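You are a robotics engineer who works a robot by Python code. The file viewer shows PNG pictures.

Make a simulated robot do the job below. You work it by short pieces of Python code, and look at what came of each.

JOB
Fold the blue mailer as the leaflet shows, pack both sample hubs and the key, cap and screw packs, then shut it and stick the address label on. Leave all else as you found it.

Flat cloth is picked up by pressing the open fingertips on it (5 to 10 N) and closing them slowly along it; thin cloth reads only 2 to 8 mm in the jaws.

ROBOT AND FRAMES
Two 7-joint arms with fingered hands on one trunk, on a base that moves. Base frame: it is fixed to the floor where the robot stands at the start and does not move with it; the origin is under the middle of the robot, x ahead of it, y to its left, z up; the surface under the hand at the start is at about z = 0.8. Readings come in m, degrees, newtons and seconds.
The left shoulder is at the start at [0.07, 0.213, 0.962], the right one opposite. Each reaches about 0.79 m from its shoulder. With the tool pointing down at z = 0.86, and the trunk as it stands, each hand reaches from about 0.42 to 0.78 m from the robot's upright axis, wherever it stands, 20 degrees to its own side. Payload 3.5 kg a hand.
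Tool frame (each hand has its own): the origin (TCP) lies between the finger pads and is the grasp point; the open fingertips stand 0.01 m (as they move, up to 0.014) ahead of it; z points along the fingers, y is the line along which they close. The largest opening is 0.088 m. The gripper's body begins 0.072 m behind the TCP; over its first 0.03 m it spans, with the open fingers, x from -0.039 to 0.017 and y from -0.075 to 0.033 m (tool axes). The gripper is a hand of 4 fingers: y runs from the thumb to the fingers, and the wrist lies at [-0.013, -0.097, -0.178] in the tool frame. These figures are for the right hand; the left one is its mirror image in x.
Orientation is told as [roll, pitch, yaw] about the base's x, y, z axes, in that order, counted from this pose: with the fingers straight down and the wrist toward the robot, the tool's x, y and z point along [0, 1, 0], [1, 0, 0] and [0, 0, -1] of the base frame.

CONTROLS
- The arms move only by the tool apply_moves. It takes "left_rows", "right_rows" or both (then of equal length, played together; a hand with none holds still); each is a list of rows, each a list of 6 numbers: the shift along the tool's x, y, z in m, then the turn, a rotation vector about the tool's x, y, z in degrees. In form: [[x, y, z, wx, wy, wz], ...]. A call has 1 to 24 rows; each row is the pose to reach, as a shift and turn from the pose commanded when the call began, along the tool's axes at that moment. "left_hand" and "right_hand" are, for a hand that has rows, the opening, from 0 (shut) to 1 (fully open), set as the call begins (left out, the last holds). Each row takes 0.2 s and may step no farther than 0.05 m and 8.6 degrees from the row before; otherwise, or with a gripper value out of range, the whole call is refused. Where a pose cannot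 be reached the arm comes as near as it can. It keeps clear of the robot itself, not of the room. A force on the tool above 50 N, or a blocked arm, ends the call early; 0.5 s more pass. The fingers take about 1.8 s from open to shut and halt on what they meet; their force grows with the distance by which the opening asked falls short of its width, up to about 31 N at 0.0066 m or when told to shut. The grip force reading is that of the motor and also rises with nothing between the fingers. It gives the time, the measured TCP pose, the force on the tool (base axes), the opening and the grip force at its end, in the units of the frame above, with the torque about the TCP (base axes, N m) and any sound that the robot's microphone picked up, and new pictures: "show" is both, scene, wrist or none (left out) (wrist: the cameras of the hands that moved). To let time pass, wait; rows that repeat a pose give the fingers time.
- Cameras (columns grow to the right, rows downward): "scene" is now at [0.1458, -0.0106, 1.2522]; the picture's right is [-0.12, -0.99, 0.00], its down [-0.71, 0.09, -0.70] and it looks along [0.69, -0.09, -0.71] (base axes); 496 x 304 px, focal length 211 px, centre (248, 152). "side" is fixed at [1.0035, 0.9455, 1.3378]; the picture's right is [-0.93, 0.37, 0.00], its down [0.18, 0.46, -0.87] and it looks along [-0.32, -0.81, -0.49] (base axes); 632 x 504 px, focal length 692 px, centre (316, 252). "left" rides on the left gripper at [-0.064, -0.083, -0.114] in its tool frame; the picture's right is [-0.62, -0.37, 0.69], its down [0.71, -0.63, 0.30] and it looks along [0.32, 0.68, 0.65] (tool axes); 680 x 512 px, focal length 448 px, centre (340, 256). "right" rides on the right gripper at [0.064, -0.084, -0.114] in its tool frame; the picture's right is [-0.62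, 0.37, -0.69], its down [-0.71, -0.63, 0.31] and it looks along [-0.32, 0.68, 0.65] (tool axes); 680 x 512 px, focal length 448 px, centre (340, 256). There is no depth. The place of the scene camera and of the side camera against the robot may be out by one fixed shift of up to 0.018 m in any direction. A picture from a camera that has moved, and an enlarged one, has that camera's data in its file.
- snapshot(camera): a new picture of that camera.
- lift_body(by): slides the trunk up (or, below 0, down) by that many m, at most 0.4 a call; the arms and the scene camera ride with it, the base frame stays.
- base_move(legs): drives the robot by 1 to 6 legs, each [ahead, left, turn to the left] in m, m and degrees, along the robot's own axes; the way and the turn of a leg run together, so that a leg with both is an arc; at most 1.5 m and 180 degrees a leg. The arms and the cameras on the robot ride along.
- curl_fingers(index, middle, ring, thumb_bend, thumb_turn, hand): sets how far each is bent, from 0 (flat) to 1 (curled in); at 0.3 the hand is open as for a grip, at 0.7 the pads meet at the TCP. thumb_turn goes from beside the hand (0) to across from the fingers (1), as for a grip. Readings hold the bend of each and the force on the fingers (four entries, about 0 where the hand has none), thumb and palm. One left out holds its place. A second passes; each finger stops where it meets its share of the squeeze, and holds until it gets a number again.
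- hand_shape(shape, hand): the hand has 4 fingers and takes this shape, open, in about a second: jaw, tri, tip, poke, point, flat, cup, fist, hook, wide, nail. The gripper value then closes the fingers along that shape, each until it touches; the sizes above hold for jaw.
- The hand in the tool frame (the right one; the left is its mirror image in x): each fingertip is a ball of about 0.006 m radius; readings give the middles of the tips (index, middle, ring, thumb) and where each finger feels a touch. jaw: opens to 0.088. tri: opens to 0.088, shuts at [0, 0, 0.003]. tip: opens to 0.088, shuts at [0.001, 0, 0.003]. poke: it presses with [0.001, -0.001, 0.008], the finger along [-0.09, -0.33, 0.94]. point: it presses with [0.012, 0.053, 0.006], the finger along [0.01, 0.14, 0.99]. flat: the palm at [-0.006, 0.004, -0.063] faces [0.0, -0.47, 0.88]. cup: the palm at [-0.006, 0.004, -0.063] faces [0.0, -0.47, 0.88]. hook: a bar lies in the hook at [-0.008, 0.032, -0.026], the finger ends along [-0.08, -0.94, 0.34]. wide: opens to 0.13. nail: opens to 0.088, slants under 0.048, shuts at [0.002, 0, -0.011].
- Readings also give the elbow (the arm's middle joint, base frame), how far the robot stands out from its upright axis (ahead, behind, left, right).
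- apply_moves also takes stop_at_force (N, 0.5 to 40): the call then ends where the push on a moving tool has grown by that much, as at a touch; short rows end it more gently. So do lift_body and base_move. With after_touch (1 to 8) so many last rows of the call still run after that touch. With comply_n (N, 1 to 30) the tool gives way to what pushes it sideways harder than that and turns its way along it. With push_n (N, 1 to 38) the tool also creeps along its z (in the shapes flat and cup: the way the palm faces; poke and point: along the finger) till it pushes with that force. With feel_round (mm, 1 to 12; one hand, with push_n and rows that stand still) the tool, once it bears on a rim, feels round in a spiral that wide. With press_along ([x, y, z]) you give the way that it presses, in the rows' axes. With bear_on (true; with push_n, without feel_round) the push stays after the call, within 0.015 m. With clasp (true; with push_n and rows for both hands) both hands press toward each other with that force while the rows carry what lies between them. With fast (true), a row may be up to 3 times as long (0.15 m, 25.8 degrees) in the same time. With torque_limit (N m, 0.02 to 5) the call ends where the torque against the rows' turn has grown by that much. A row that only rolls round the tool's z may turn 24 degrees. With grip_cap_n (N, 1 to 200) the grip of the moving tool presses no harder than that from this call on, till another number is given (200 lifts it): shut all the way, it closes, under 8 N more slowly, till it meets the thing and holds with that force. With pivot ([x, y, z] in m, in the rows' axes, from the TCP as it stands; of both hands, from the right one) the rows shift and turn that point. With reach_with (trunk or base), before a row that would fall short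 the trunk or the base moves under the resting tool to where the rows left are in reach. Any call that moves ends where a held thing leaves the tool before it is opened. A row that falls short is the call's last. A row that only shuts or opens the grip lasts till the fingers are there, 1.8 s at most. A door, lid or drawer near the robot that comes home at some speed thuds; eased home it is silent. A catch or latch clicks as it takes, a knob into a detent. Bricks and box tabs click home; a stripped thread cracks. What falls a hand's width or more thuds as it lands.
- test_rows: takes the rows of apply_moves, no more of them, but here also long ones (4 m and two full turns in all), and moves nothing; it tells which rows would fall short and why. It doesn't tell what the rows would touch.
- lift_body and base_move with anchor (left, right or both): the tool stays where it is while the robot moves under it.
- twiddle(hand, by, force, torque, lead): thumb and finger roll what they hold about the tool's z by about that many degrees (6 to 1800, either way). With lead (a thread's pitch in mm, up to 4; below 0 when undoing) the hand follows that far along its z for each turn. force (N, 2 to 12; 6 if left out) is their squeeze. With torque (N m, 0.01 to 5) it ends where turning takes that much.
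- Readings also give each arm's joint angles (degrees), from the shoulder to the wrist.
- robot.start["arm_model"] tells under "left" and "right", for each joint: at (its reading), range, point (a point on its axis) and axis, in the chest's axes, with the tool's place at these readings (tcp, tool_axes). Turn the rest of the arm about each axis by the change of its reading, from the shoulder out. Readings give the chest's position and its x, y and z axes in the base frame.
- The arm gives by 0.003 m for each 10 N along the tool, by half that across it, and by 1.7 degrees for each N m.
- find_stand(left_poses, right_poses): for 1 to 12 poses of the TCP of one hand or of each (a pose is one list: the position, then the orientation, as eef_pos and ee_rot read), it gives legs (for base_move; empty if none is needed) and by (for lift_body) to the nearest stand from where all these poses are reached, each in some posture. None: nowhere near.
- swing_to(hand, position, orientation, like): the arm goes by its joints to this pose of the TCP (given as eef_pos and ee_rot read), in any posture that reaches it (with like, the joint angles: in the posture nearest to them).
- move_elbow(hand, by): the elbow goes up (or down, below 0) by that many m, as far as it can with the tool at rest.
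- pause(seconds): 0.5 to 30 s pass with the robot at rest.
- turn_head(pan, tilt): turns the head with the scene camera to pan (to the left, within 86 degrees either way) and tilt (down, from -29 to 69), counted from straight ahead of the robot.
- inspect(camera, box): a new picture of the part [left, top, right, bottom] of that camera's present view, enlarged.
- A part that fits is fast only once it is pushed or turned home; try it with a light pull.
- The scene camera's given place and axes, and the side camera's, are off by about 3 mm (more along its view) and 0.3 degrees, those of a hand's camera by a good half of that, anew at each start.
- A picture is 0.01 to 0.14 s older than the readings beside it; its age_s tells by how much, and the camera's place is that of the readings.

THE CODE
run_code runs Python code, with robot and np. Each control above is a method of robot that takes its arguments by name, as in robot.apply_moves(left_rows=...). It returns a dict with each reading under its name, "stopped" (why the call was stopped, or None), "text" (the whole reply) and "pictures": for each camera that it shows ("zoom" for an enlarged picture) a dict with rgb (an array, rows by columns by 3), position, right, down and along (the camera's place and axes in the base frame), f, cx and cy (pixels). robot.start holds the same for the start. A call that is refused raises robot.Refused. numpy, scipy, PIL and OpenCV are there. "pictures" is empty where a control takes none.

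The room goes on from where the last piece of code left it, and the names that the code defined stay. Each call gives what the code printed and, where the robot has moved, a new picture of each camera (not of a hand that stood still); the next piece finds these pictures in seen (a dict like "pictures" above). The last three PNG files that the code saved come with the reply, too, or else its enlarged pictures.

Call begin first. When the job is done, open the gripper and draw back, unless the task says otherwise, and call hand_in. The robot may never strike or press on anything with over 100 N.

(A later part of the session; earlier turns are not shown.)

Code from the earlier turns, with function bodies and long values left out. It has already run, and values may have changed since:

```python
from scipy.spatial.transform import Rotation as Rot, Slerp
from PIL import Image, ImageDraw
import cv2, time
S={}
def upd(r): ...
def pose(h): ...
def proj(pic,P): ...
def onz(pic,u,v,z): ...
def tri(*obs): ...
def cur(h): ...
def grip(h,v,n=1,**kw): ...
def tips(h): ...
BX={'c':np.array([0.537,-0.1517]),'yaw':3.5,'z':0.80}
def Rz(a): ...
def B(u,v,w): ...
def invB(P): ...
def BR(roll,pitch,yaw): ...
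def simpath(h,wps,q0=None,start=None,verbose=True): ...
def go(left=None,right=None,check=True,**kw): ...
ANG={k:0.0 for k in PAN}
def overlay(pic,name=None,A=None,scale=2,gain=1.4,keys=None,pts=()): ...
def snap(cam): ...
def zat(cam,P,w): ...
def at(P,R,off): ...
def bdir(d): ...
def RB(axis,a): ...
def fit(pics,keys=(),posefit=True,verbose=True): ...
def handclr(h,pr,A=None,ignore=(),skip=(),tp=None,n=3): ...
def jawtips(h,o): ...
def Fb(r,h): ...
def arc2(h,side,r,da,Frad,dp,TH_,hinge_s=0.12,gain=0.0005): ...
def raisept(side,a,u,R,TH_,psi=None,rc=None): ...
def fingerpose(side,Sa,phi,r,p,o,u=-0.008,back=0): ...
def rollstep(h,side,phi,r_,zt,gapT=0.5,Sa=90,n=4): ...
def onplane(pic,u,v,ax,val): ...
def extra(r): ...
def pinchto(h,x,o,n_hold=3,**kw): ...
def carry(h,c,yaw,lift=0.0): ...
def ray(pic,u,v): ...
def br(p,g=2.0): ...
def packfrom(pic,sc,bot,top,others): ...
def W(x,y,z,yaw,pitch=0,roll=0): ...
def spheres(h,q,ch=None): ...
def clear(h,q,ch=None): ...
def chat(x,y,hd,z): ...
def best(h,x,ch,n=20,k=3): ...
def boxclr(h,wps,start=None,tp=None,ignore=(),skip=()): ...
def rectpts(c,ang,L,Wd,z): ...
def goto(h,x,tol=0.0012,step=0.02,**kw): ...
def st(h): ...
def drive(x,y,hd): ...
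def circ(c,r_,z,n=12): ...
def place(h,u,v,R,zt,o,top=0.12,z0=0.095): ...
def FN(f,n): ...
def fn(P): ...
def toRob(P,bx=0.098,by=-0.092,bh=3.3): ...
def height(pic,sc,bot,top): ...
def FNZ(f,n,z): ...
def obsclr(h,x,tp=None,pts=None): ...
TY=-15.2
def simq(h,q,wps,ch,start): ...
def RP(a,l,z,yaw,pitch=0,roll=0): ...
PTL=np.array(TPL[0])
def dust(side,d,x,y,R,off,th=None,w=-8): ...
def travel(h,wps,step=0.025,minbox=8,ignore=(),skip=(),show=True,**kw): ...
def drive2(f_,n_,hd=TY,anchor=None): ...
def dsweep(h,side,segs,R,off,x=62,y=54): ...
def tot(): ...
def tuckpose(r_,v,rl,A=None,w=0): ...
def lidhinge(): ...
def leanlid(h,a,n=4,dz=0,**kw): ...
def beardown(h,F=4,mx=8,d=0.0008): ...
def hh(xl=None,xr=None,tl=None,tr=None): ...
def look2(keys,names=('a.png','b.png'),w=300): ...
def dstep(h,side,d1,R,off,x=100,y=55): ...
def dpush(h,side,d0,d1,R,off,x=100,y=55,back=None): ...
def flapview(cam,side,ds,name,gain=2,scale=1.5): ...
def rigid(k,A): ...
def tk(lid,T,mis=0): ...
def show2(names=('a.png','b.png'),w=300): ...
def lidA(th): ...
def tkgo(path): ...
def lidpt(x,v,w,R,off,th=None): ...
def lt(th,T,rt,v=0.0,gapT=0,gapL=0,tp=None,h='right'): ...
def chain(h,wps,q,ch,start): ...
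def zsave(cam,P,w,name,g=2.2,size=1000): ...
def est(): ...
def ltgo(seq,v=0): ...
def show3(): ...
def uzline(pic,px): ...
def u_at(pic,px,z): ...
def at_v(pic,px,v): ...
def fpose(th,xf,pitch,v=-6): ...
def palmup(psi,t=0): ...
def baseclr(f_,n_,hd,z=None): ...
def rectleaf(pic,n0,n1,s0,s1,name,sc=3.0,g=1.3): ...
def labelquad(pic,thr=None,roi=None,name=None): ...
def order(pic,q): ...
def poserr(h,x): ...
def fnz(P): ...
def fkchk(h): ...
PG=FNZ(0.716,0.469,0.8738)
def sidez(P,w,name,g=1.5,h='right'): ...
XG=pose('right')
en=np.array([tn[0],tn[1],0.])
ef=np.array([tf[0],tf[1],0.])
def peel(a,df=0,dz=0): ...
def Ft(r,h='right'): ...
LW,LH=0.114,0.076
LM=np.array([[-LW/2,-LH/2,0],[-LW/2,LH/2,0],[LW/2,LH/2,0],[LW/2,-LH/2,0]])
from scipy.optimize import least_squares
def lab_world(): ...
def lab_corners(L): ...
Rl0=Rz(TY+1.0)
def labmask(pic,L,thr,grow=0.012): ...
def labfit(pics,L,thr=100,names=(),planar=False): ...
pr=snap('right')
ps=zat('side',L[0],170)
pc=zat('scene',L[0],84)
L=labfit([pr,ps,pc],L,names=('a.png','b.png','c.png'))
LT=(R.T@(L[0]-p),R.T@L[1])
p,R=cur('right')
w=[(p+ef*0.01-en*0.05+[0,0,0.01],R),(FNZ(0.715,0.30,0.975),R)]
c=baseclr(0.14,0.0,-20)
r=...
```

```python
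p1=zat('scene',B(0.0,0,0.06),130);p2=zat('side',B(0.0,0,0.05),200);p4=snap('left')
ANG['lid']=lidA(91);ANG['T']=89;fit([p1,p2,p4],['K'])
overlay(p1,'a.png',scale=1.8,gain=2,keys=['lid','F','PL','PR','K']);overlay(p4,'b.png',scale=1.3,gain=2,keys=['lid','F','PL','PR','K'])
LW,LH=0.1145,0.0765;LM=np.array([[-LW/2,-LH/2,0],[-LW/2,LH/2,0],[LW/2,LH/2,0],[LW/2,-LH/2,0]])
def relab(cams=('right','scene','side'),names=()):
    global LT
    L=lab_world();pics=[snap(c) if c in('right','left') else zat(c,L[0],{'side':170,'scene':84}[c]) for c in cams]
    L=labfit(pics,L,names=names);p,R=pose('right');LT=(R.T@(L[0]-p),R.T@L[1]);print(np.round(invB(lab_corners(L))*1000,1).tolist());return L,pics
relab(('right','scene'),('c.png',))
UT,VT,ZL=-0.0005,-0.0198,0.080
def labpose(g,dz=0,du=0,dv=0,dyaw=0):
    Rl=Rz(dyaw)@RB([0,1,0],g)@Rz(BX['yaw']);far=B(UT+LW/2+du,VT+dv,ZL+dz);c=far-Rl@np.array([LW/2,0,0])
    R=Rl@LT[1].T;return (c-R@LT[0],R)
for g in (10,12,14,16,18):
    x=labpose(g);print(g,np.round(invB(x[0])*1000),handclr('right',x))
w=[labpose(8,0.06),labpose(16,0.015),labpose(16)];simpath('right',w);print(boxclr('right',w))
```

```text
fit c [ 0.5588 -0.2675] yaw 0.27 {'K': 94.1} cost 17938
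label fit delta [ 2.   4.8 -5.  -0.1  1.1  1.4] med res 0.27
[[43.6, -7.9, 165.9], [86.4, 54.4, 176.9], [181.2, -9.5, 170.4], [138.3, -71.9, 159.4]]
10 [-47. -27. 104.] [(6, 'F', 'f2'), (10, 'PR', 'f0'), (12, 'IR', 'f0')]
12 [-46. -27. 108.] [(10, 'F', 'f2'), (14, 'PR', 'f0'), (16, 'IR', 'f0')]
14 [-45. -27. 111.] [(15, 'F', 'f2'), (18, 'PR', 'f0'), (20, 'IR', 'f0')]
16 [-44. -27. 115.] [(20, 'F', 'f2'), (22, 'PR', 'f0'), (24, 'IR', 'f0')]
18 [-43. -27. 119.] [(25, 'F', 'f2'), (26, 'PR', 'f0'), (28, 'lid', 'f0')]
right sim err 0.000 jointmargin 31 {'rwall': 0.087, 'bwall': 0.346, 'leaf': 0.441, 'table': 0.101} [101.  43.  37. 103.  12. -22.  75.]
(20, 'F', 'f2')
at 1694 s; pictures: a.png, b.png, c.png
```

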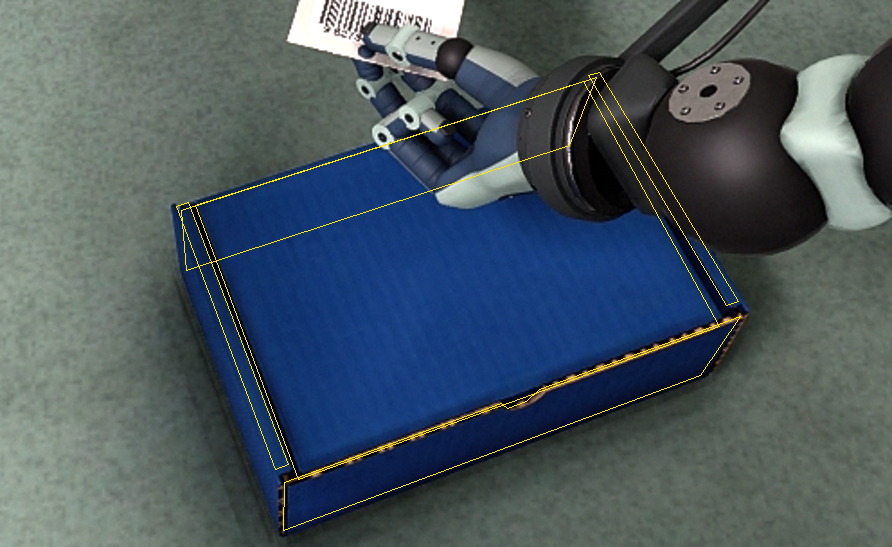

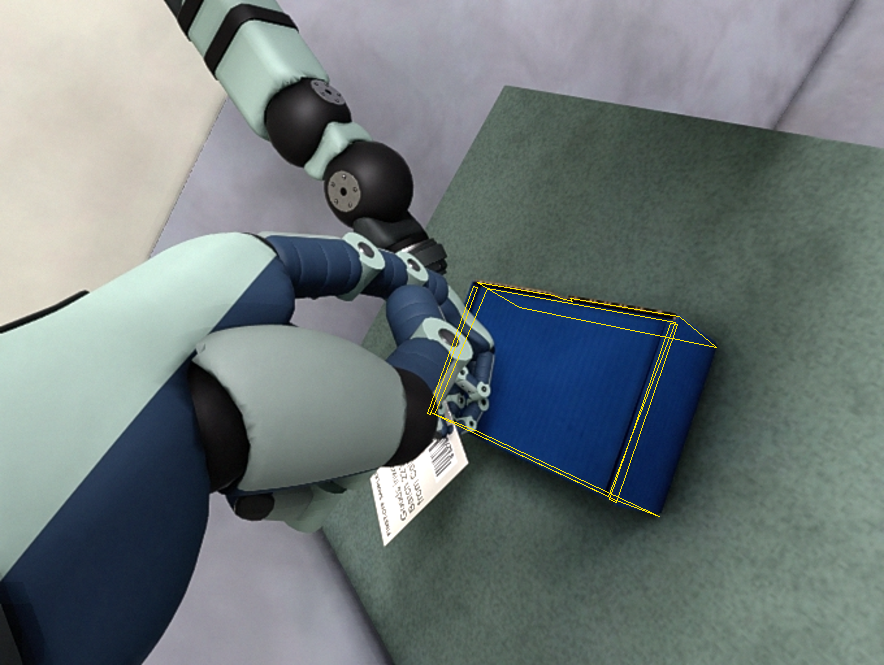

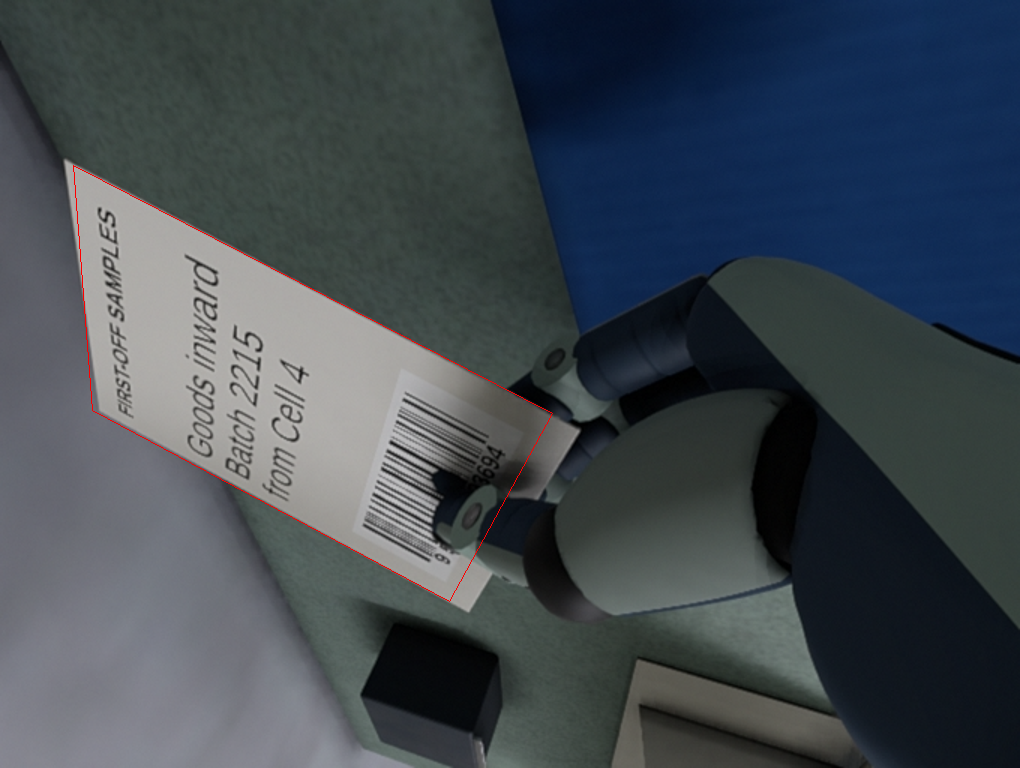

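```python
LW,LH=0.114,0.076;LM=np.array([[-LW/2,-LH/2,0],[-LW/2,LH/2,0],[LW/2,LH/2,0],[LW/2,-LH/2,0]])
def labpnp(obs,L,pinch=True):
    """obs: list of (pic, corner index, (u,v))"""
    p,R=pose('right');PP=p+R@np.array([0,-0.0006,0.002])
    mk=lambda x:(L[0]+L[1]@x[:3]*0.001,L[1]@Rot.from_rotvec(np.radians(x[3:])).as_matrix())
    def res(x):
        M=mk(x);C=lab_corners(M);o=[(proj(pc,C[i])-np.array(uv))*np.linalg.norm(C[i]-pc['position'])/pc['f']*1000 for pc,i,uv in obs]
        if pinch: o.append([0.7*1000*(PP-M[0])@M[1][:,2]])
        return np.concatenate(o)
    s=least_squares(res,np.zeros(6));print('pnp',np.round(s.x,1),'res',np.round(res(s.x),1));return mk(s.x)
def setLT(L):
    global LT
    p,R=pose('right');LT=(R.T@(L[0]-p),R.T@L[1]);print('pinch in label',np.round((p-L[0])@L[1]*1000,1),'corners',np.round(invB(lab_corners(L))*1000,1).tolist())
pr=snap('right')
L=labpnp([(pr,i,np.array(uv)/1.5) for i,uv in enumerate([(579,428),(469,612),(93,409),(64,159)])],lab_world());setLT(L)
w=[labpose(6,0.075,du=0.03),labpose(12,0.035)];simpath('right',w);print(boxclr('right',w),[hh(xr=x)[0] for x in w])
r=go(right=w,quiet=True,meas=True,step=0.012,ang=4,hold=2);st('right');print(S['right_finger forces'],extra(r))
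xl=at(B(0.06,0.10,0.20),BR(-25,0,-55),PTL)
simpath('left',[xl]);travel('left',[xl]);print(hh())
zsave('scene',B(0.0,0,0.08),110,'a.png',g=1.8);zsave('side',B(0,-0.02,0.09),150,'b.png',g=1.8,size=900);
```

```text
pnp [-5.6 -7.1  6.4 -2.5 -0.1 -0.4] res [ 0.4  0.1 -0.6 -0.3  0.4  0.5 -0.1 -0.3 -0.1]
pinch in label [-43.9  -0.9  -0.5] corners [[35.0, -11.2, 173.1], [78.1, 50.9, 180.8], [172.0, -13.5, 174.4], [128.9, -75.6, 166.8]]
right sim err 0.000 jointmargin 34 {'rwall': 0.102, 'bwall': 0.334, 'leaf': 0.439, 'table': 0.116} [103.  46.  37. 106.   9. -21.  74.]
(36, 'F', 'f2') [295, 317]
r [ 0.515 -0.287  0.935] [-36.9, 76.2, -155.6] q [104.  46.  37. 106.   9. -21.  74.] {'rwall': 0.101, 'bwall': 0.354, 'leaf': 0.486, 'table': 0.118} gap 0.0007
[6.1, 7.0, 0.0, 0.0, 13.1, 0.1] []
left sim err 0.000 jointmargin 24 {'rwall': 0.622, 'bwall': 0.334, 'leaf': 0.133, 'table': 0.229} [112.  45.  46. 113.  15.  -3. -50.]
l [ 0.597 -0.119  0.994] [-24.9, 0.1, -54.8] q [113.  45.  45. 114.  14.  -3. -50.] {'rwall': 0.622, 'bwall': 0.335, 'leaf': 0.135, 'table': 0.231} gap 0.0
(152, 't0', 'th')
at 1700 s; pictures: scene, right, left, side, a.png, b.png
```

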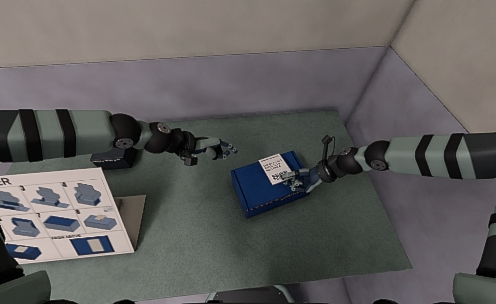

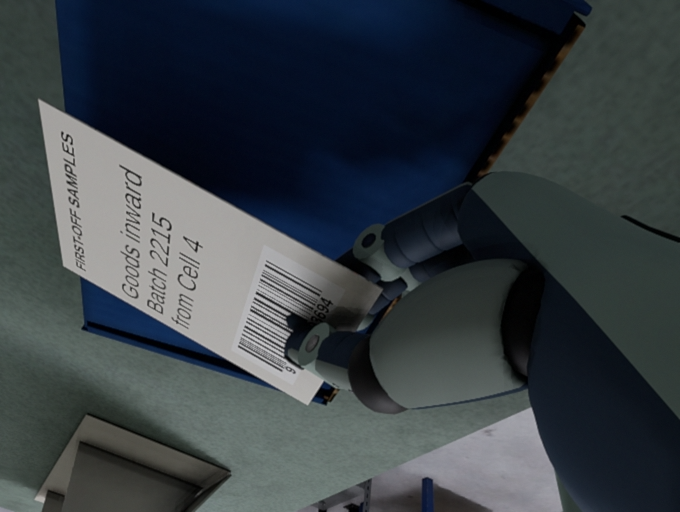

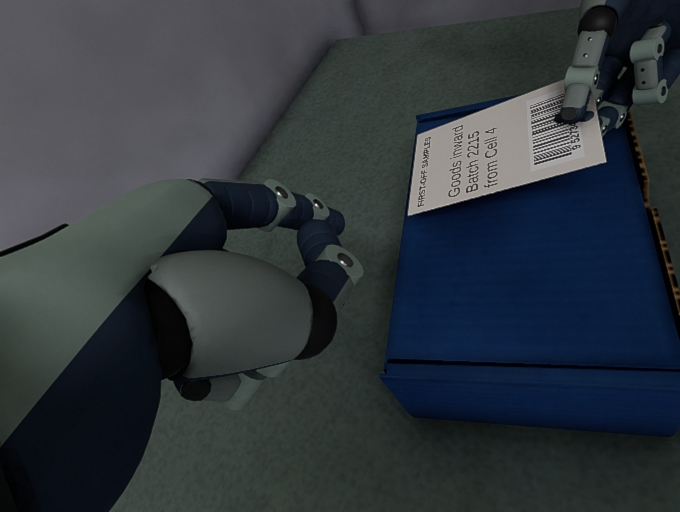

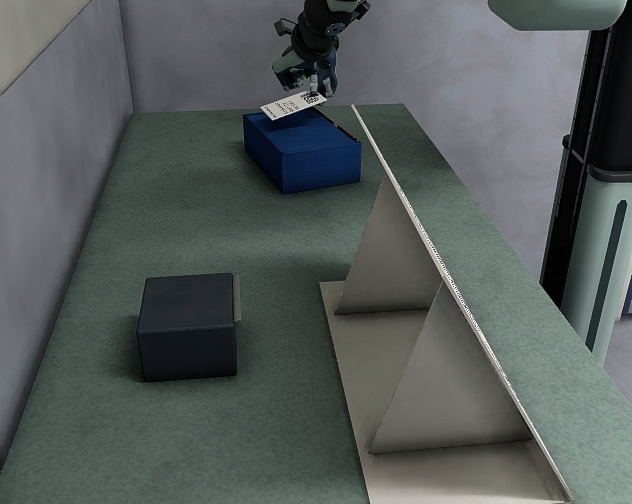

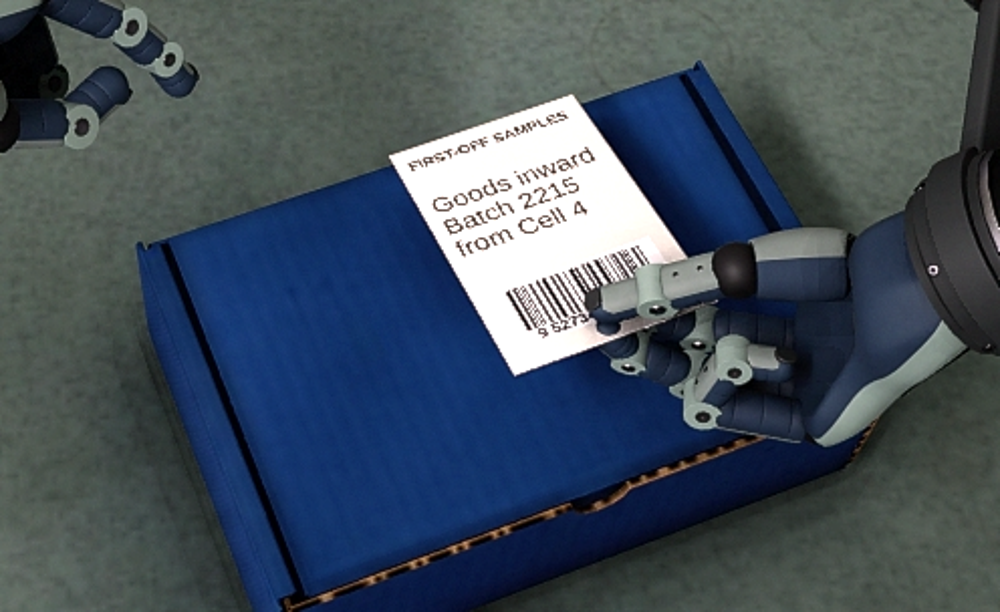

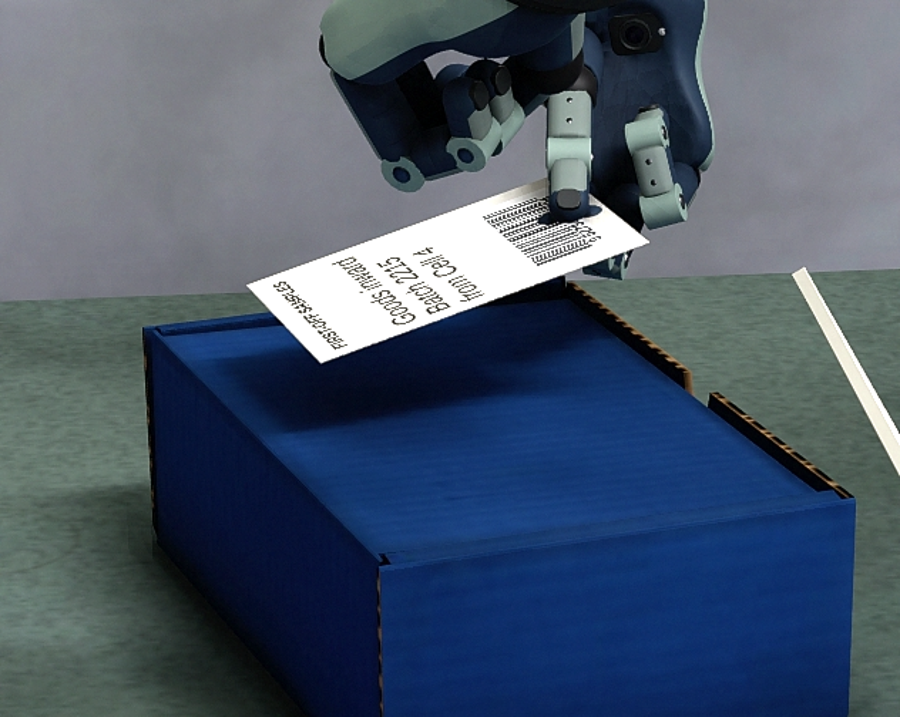

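```python
pc=zat('scene',B(0.0,0,0.08),110);ps=zat('side',B(0,-0.02,0.09),150);pl=snap('left');pr=snap('right')
k1=1000/pc['rgb'].shape[1];k2=900/ps['rgb'].shape[1]
def T(*o):
    P,e=tri(*[(p,u/k,v/k) for p,k,u,v in o]);return np.round(invB(P)*1000,1),np.round(np.array(e)*1000,1)
print('rear-left',T((pc,k1,137,245),(ps,k2,380,566),(pl,1,382,376),(pr,1,83,328)))
print('rear-right',T((pc,k1,701,62),(ps,k2,143,328),(pl,1,416,116)))
print('front-left',T((pc,k1,283,603),(ps,k2,853,498),(pr,1,331,399)))
print('front-right',T((ps,k2,568,282),(pr,1,583,22)))
print('lab far-left',T((pc,k1,389,156),(ps,k2,322,364),(pl,1,408,215),(pr,1,63,266)))
print('lab far-right',T((pc,k1,573,94),(ps,k2,247,286),(pl,1,416,135),(pr,1,39,99)))
print('lab near-left',T((pc,k1,515,377),(ps,k2,650,242),(pl,1,607,163),(pr,1,309,405)))
obs=[(pc,2,(389/k1,156/k1)),(pc,3,(573/k1,94/k1)),(pc,1,(515/k1,377/k1)),(ps,2,(322/k2,364/k2)),(ps,3,(247/k2,286/k2)),(ps,1,(650/k2,242/k2)),(pl,2,(408,215)),(pl,3,(416,135)),(pl,1,(607,163)),(pr,2,(63,266)),(pr,3,(39,99)),(pr,1,(309,405)),(pr,0,(382,288))]
print(np.round(invB(lab_corners(lab_world()))*1000,1).tolist())
L=labpnp(obs,lab_world());setLT(L)
```

```text
rear-left (array([ 75.3, 119.3,  78.9]), array([2.5, 1.2, 1.3, 1.7]))
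rear-right (array([  76.6, -122.9,   80.1]), array([0.3, 0.5, 0.7]))
front-left (array([-80.3, 116. ,  77.4]), array([4.1, 1.9, 3.8]))
front-right (array([ -81.1, -124.1,   77.1]), array([0.2, 0.2]))
lab far-left (array([ 60.6,  22.2, 110.5]), array([1.7, 1.2, 1.7, 1.2]))
lab far-right (array([ 60.9, -54.5, 112.8]), array([1.6, 1.4, 1.7, 1.5]))
lab near-left (array([-51.1,  23.1, 136.5]), array([1.6, 0.5, 1.1, 1.6]))
[[-55.9, -56.8, 137.3], [-56.0, 19.2, 137.3], [55.4, 19.4, 113.3], [55.5, -56.6, 113.3]]
pnp [ 5.2  2.7  0.1 -1.5  0.6 -0.3] res [ 2.3  0.1  1.7  0.5  2.2  0.  -1.2 -0.7 -1.   0.  -1.   0.8  0.4  1.2  1.6  1.4  0.3  0.7 -0.   1.2 -0.4  2.1 -1.5 -0.3 -1.3  0.2 -0.6]
pinch in label [-49.   -3.8  -1.3] corners [[-50.7, -53.7, 137.9], [-50.8, 22.2, 135.9], [60.4, 21.7, 110.7], [60.5, -54.2, 112.8]]
at 1700 s; pictures: 1949_zoom.png, 1951_zoom.png
```

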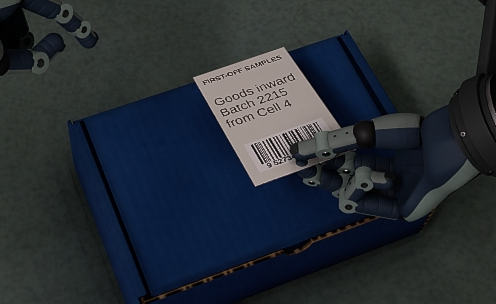

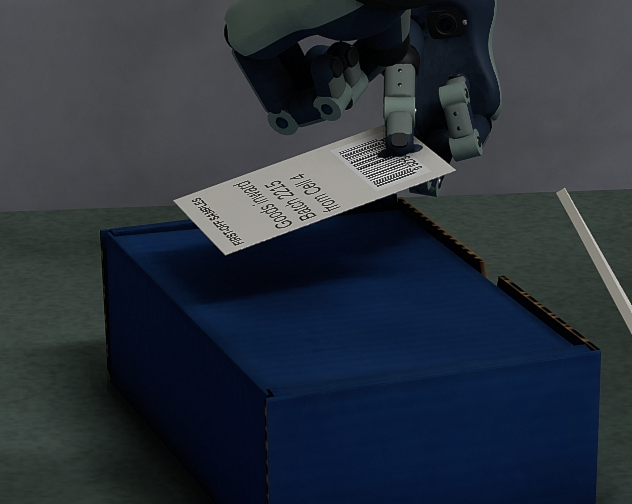

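```python
BX['c']=BX['c']+bdir([-0.0018,-0.002,0])[:2];BX['yaw']+=0.15;ZL=0.078
x=labpose(13,0.009);print(handclr('right',x),handclr('right',labpose(13,0)))
r=goto('right',labpose(13,0.02),step=0.006);r=goto('right',x,step=0.004,tol=0.0008);print(poserr('right',x),S['right_finger forces'])
print(np.round(invB(lab_corners(lab_world()))*1000,1).tolist())
def rect(pic,z,name,sc=4.0,g=1.8,ext=(-0.09,0.09,-0.13,0.13),L=None):
    U,V=np.meshgrid(np.arange(ext[1],ext[0],-0.001/sc),np.arange(ext[3],ext[2],-0.001/sc),indexing='ij')
    P=np.r_[BX['c'],BX['z']]+np.stack([U,V,np.full_like(U,z)],-1)@Rz(BX['yaw']).T
    uv=proj(pic,P.reshape(-1,3)).reshape(U.shape+(2,)).astype(np.float32)
    im=Image.fromarray(np.clip(cv2.remap(pic['rgb'],uv[...,0]-0.5,uv[...,1]-0.5,cv2.INTER_CUBIC)*float(g),0,255).astype(np.uint8));d=ImageDraw.Draw(im)
    px=lambda u,v:((ext[3]-v)*1000*sc,(ext[1]-u)*1000*sc)
    for (u0,u1,v0,v1),col in(((-0.0785,0.0785,-0.1215,0.1215),(255,255,0)),((UT-LW/2,UT+LW/2,VT-LH/2,VT+LH/2),(255,0,0))):
        d.line([px(u0,v0),px(u0,v1),px(u1,v1),px(u1,v0),px(u0,v0)],fill=col)
    im.save(name);return im
pc=zsave('scene',B(0.0,0,0.08),110,'a.png',g=1.8);ps=zsave('side',B(0,-0.02,0.08),150,'b.png',g=1.8,size=900);pl=snap('left');pr=snap('right')
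rect(pc,0.079,'c.png');
```

```text
[(11, 'F', 'f2'), (14, 'IR', 'f0'), (14, 'PR', 'f0')] [(3, 'F', 'f2'), (8, 'IR', 'f0'), (9, 'PR', 'f0')]
(array([-0.3,  0.6, -0.8]), array([ 0.1, -0. ,  0.3])) [7.3, 5.1, 0.0, 0.0, 12.5, 0.1]
[[-54.8, -57.2, 111.8], [-55.1, 18.8, 111.9], [56.0, 19.3, 86.4], [56.3, -56.7, 86.2]]
at 1705 s; pictures: scene, right, side, a.png, b.png, c.png
```

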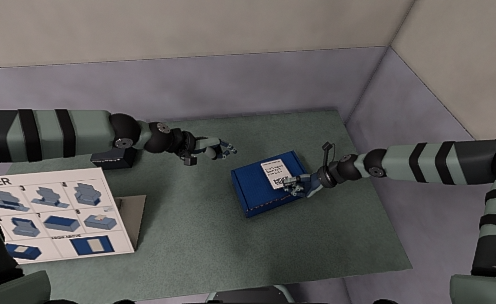

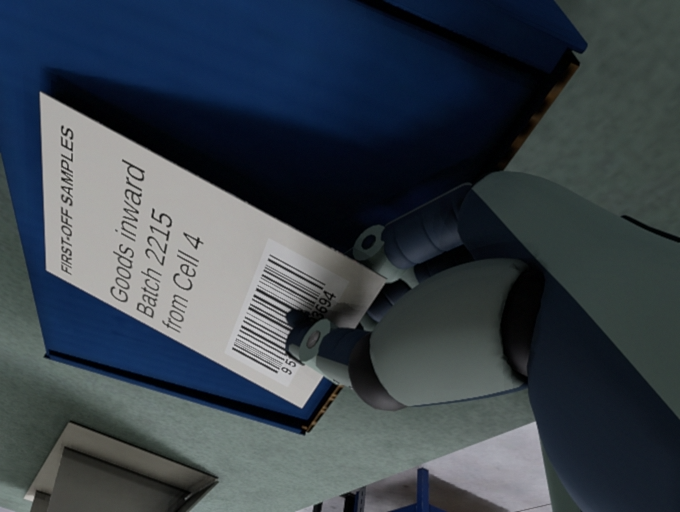

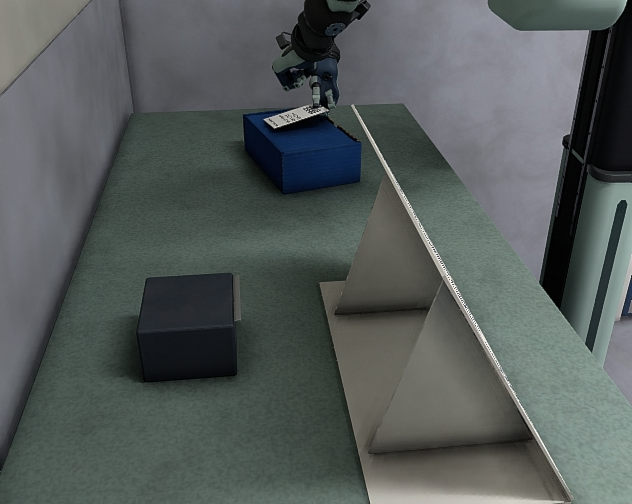

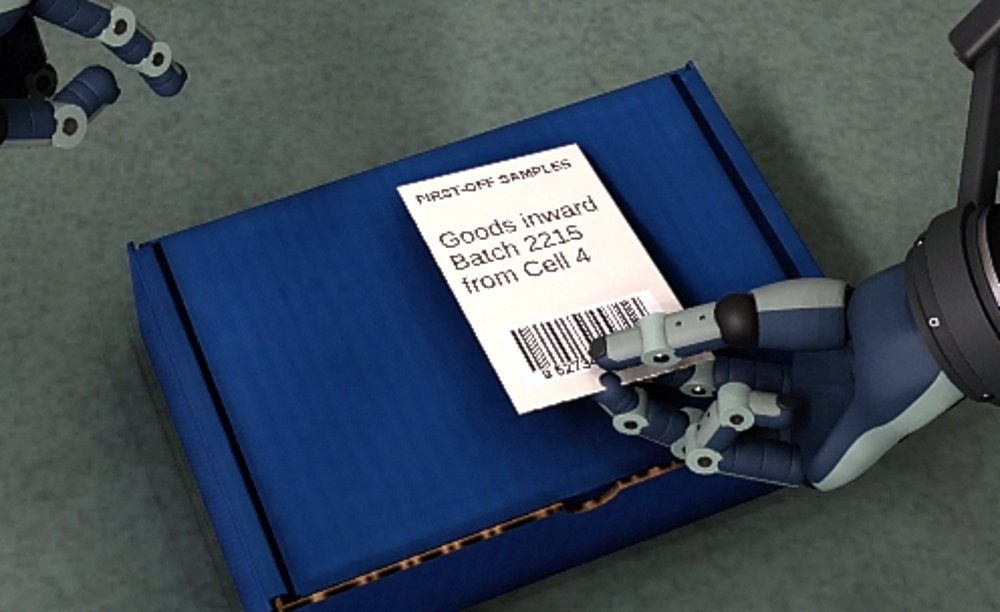

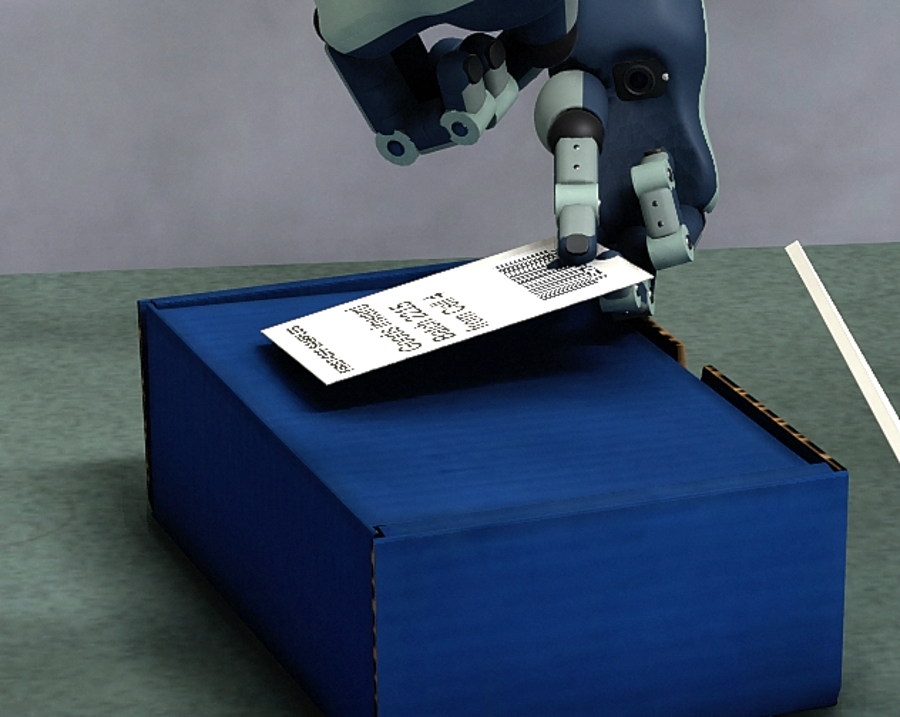

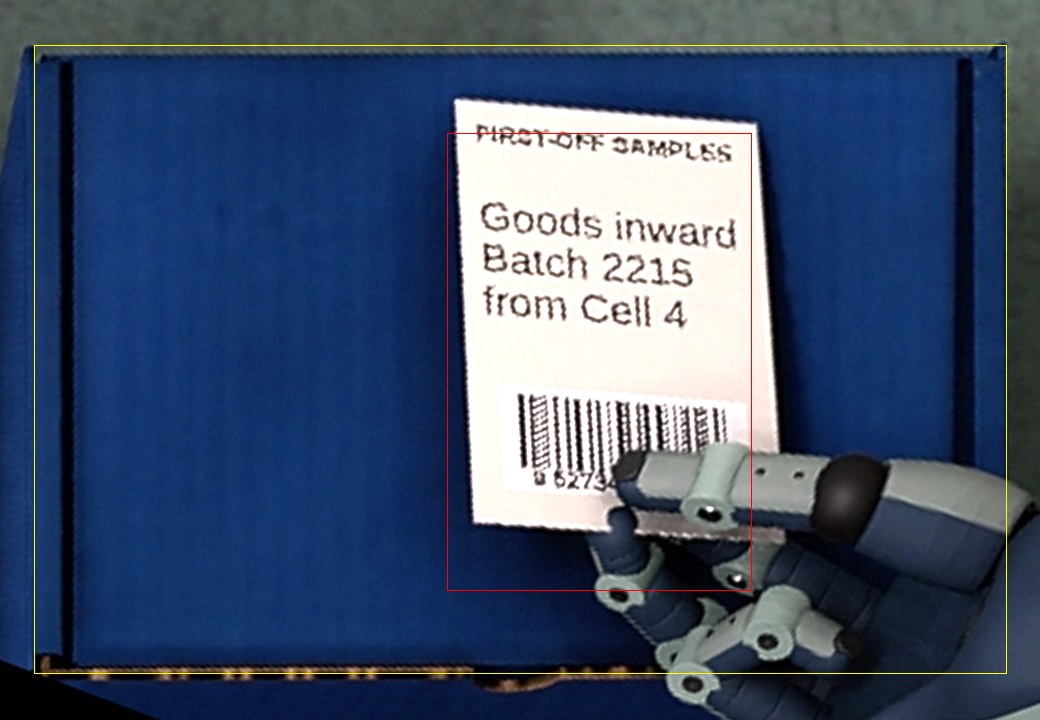

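```python
obs=[(pc,i,(u/k1,v/k1)) for i,u,v in((2,397,186),(3,577,143),(1,520,414),(0,714,358))]+[(ps,i,(u/k2,v/k2)) for i,u,v in((3,260,331),(2,328,385),(1,655,277))]+[(pr,i,(u,v)) for i,u,v in((3,40,92),(2,46,271),(1,302,408),(0,385,283))]
L=labpnp(obs,lab_world());setLT(L);print(S['right_fingertips'])
Lb=Rz(-BX['yaw'])@L[1];print('label rpy in box',np.round(Rot.from_matrix(Lb).as_euler('xyz',degrees=True),1))
print('tips in label',np.round((tips('right')-L[0])@L[1]*1000,1))
I=Image.fromarray(np.clip(pl['rgb']*1.6,0,255).astype(np.uint8)).resize((1020,768),Image.BICUBIC);d=ImageDraw.Draw(I);q=proj(pl,lab_corners(L))*1.5;d.line([tuple(x) for x in q]+[tuple(q[0])],fill=(255,0,0));I.save('a.png')
for g in(11,13): print(g,handclr('right',labpose(g)))
```

```text
pnp [-1.3  0.7  0.5  5.  -1.6 -1.3] res [ 1.7  1.5  1.   1.3  1.2  0.8  1.8  1.2  0.3  0.4 -0.6  0.2 -0.7  0.3 -0.9  2.2 -0.5  0.3 -2.5 -0.1 -2.3 -0.4  0.2]
pinch in label [-47.6  -5.6   0. ] corners [[-57.7, -55.0, 107.9], [-55.1, 20.6, 114.2], [56.7, 18.6, 91.7], [54.0, -57.1, 85.4]]
[[0.0082, 0.004, 0.0025], [-0.0089, 0.0036, 0.0029], [-0.0216, -0.003, -0.0554], [0.0013, -0.004, 0.0024]]
label rpy in box [ 4.8 11.4 -1.1]
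tips in label [[-39.3  -7.9  -3.8]
 [-54.2   0.5  -4.4]
 [-92.6 -43.3  10.2]
 [-45.3  -3.5   3.7]]
11 [(1, 'F', 'f2'), (6, 'PR', 'f0'), (7, 'IR', 'f0')]
13 [(6, 'F', 'f2'), (9, 'PR', 'f0'), (11, 'IR', 'f0')]
at 1705 s; pictures: a.png
```

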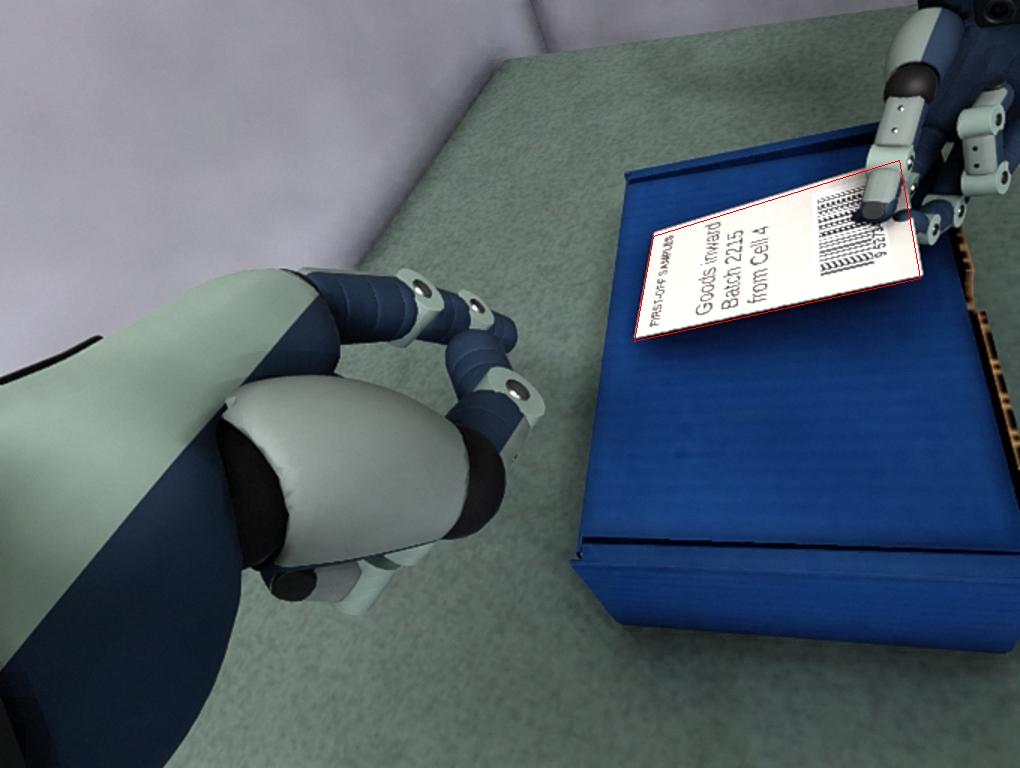

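```python
Rlf=BR(-15,0,-70)
xl=at(B(0.045,VT,0.079+0.006+0.022),Rlf,PTL);xl0=at(B(0.05,0.04,0.15),Rlf,PTL)
xr=labpose(13,0.005)
simpath('left',[xl0,xl]);print(hh(xl,xr),hh(xl0,xr),handclr('left',xl))
r=goto('right',xr,step=0.003,tol=0.0008);print(poserr('right',xr),S['right_finger forces'])
travel('left',[xl0,xl]);print(hh(),np.round(invB(tips('left'))*1000,1)[[0,3]])
pc=zsave('scene',B(0.0,0,0.08),110,'a.png',g=1.8);ps=zsave('side',B(0,-0.02,0.08),150,'b.png',g=1.8,size=900);pl=snap('left');pr=snap('right')
print(np.round(proj(pr,lab_corners(lab_world())),1).tolist());rect(pc,0.079,'c.png');
```

```text
left sim err 0.000 jointmargin 34 {'rwall': 0.502, 'bwall': 0.309, 'leaf': 0.139, 'table': 0.144} [ 97.  16.  48.  88.  11.  -3. -58.]
(70, 't0', 't0') (103, 't0', 'th') [(20, 'lid', 't0'), (33, 'K', 't0'), (83, 'IL', 't2')]
(array([ 0. ,  0. , -0.4]), array([-0.1, -0.1, -0.1])) [6.3, 7.9, 0.0, 0.0, 14.1, 0.0]
l [ 0.594 -0.235  0.904] [-15.1, 0.0, -69.3] q [ 98.  16.  48.  90.  11.  -3. -57.] {'rwall': 0.5, 'bwall': 0.311, 'leaf': 0.165, 'table': 0.144} gap 0.0
(73, 't0', 't0') [[ 44.3 -18.4 106.6]
 [ 38.4   6.8 130.6]]
[[384.6, 287.8], [302.0, 413.0], [49.6, 277.8], [43.0, 105.3]]
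at 1710 s; pictures: scene, right, left, side, a.png, b.png, c.png
```

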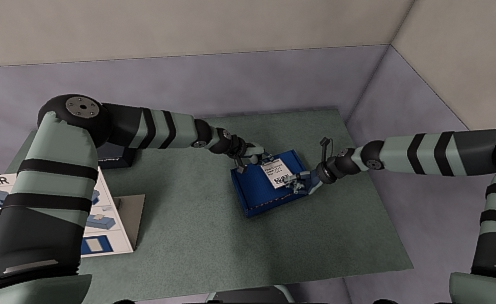

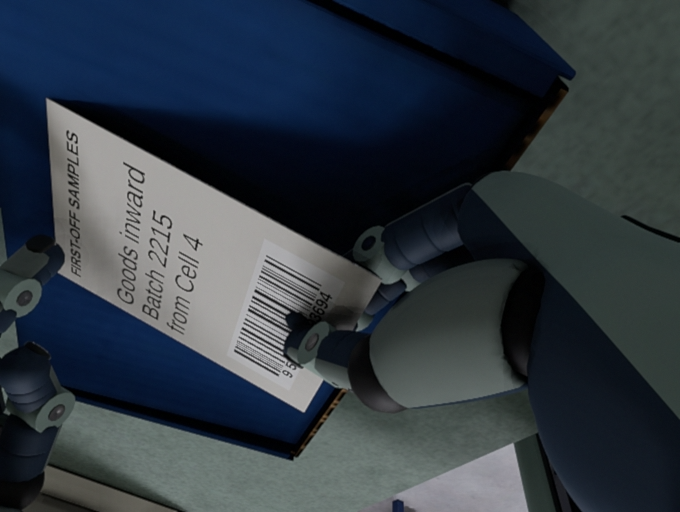

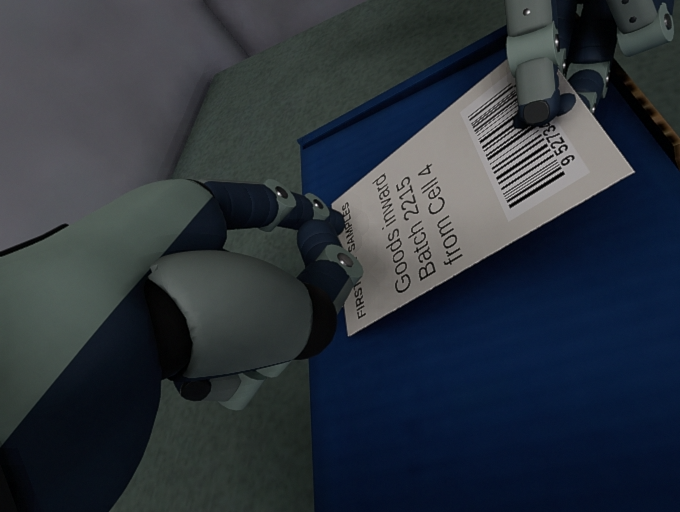

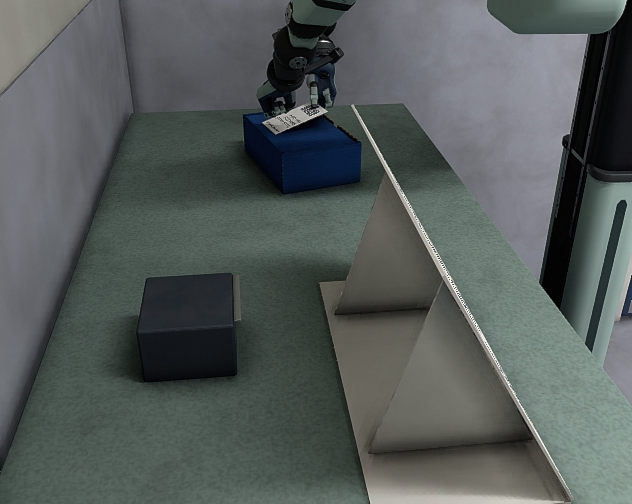

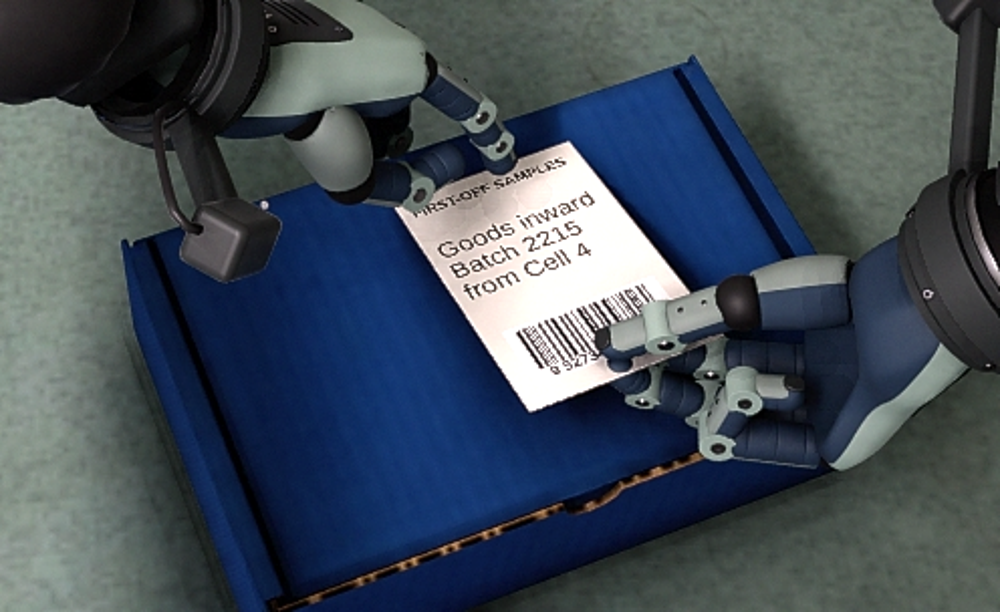

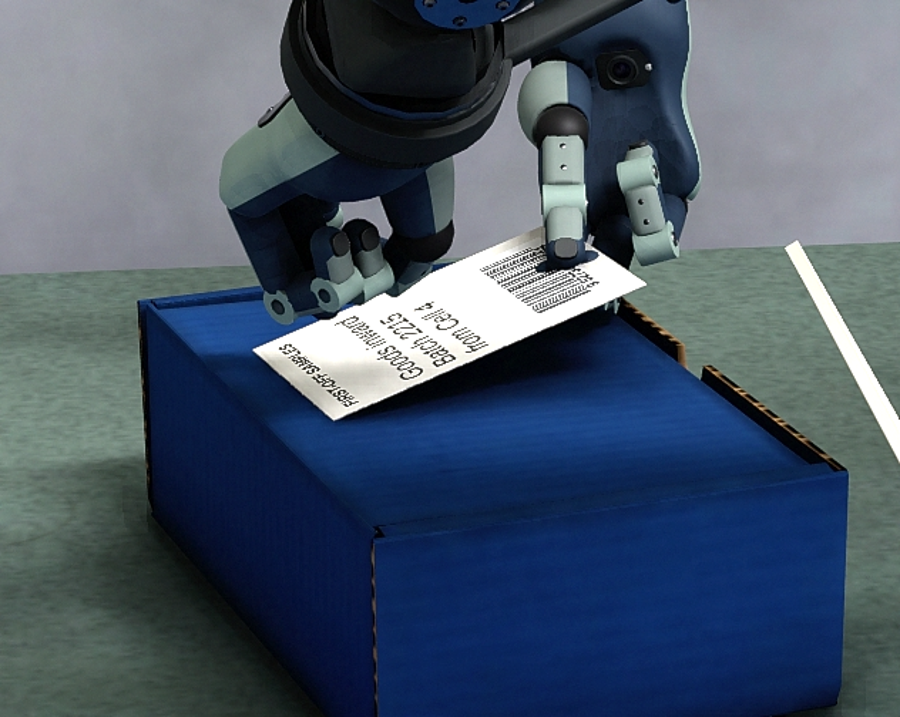

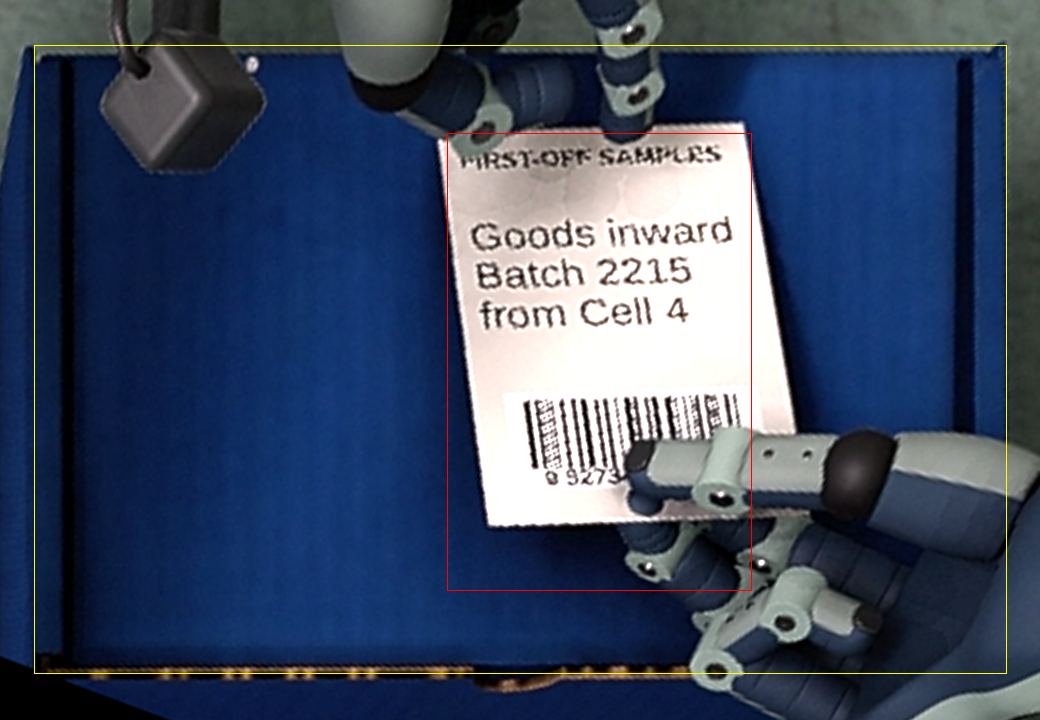

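```python
obs=[(pc,i,(u/k1,v/k1)) for i,u,v in((3,568,141),(1,529,411))]+[(ps,i,(u/k2,v/k2)) for i,u,v in((3,253,351),(2,336,420),(1,647,285))]+[(pr,i,(u,v)) for i,u,v in((3,47,98),(1,305,412),(0,381,283))]+[(pl,i,(u,v)) for i,u,v in((2,349,336),(1,635,171),(0,507,59))]
L=labpnp(obs,lab_world());setLT(L);print(S['right_fingertips'])
Lb=Rz(-BX['yaw'])@L[1];print('label rpy in box',np.round(Rot.from_matrix(Lb).as_euler('xyz',degrees=True),1))
print('target far corners',(UT+LW/2)*1000,(VT+LH/2)*1000,(VT-LH/2)*1000)
for p_,nm,(u,v),k in((pl,'left far-left',(349,336),1),(ps,'side far-left',(336,420),k2),(ps,'side far-right',(253,351),k2),(pr,'right far-right',(47,98),1),(pc,'scene far-right',(568,141),k1)):
    print(nm,[np.round(invB(onz(p_,u/k,v/k,0.8+z))*1000,1).tolist() for z in(0.078,0.081)])
```

```text
pnp [ 3.8  0.6 -1.4  0.6  2.7  3.4] res [-0.5  0.8  3.2  0.4 -1.9  2.7 -1.2  1.4 -1.7  0.3 -3.2  2.4 -2.4 -0.5 -3.4 -2.9  0.2  1.8 -2.2  0.1  9.8 -6.5 -0.4]
pinch in label [-51.7  -3.1  -1. ] corners [[-49.9, -61.8, 107.9], [-54.0, 14.1, 109.8], [55.7, 20.8, 79.4], [59.8, -55.1, 77.5]]
[[0.0082, 0.0029, 0.0023], [-0.0061, 0.0024, 0.002], [-0.0216, -0.003, -0.0554], [0.001, -0.0045, 0.0014]]
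label rpy in box [ 1.5 15.5  3.5]
target far corners 56.5 18.199999999999996 -57.800000000000004
left far-left [[56.4, 18.0, 78.0], [54.9, 19.7, 81.0]]
side far-left [[52.1, 13.7, 78.0], [54.8, 21.6, 81.0]]
side far-right [[55.9, -60.8, 78.0], [58.6, -52.4, 81.0]]
right far-right [[56.9, -58.6, 78.0], [55.1, -60.6, 81.0]]
scene far-right [[60.2, -55.7, 78.0], [58.6, -54.5, 81.0]]
at 1710 s; pictures: none, as the robot has not moved
```

```python
L=labpnp(obs[:-1],lab_world());setLT(L)
Lb=Rz(-BX['yaw'])@L[1];print('label rpy in box',np.round(Rot.from_matrix(Lb).as_euler('xyz',degrees=True),1))
for nm,o in (('right',[x for x in obs if x[0] is pr]),('left+right',[x for x in obs[:-1] if x[0] is pr or x[0] is pl])):
    L2=labpnp(o,L);print(nm,np.round(invB(lab_corners(L2))*1000,1).tolist())
for p_,nm,pts in((pl,'L',[(299,141)]),(pr,'R',[(576,72),(566,88),(293,459)])): print(nm,[np.round(invB(onz(p_,u,v,0.8795))*1000,1).tolist() for u,v in pts])
rect(pr,0.079,'a.png',g=1.6);rect(pl,0.079,'b.png',g=1.8);
```

```text
pnp [-1.9 -0.1  0.2 -0.1 -0.3 -1.5] res [ 2.4  1.6  2.5  1.6 -0.   0.6 -1.   0.1 -0.3  0.4 -0.9  2.2 -1.9  0.6 -1.3 -0.7  0.3 -0.2 -0.2  0.5 -0.4]
pinch in label [-49.7  -4.2  -0.9] corners [[-52.8, -60.6, 108.6], [-55.0, 15.4, 109.9], [55.0, 19.1, 80.1], [57.2, -56.9, 78.8]]
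label rpy in box [ 1.  15.2  1.9]
pnp [-1.2 -2.  -0.2 -1.6  0.5 -0.5] res [ 0.1  0.3 -0.3 -0.4  0.3 -0.1 -0.6]
right [[-53.9, -62.1, 110.3], [-56.0, 13.9, 109.4], [53.8, 16.5, 78.7], [55.9, -59.5, 79.6]]
pnp [-0.5 -1.1 -0.4 -0.5  0.1 -0.4] res [ 0.   1.  -1.1 -0.2 -0.3 -0.7  0.9 -1.4  0.1  0.1 -0.2]
left+right [[-53.5, -61.3, 108.8], [-55.4, 14.7, 109.3], [54.5, 17.7, 79.4], [56.4, -58.3, 78.8]]
L [[76.9, -121.1, 79.5]]
R [[-78.9, -125.9, 79.5], [-79.3, -121.6, 79.5], [-78.3, 114.1, 79.5]]
at 1710 s; pictures: a.png, b.png
```

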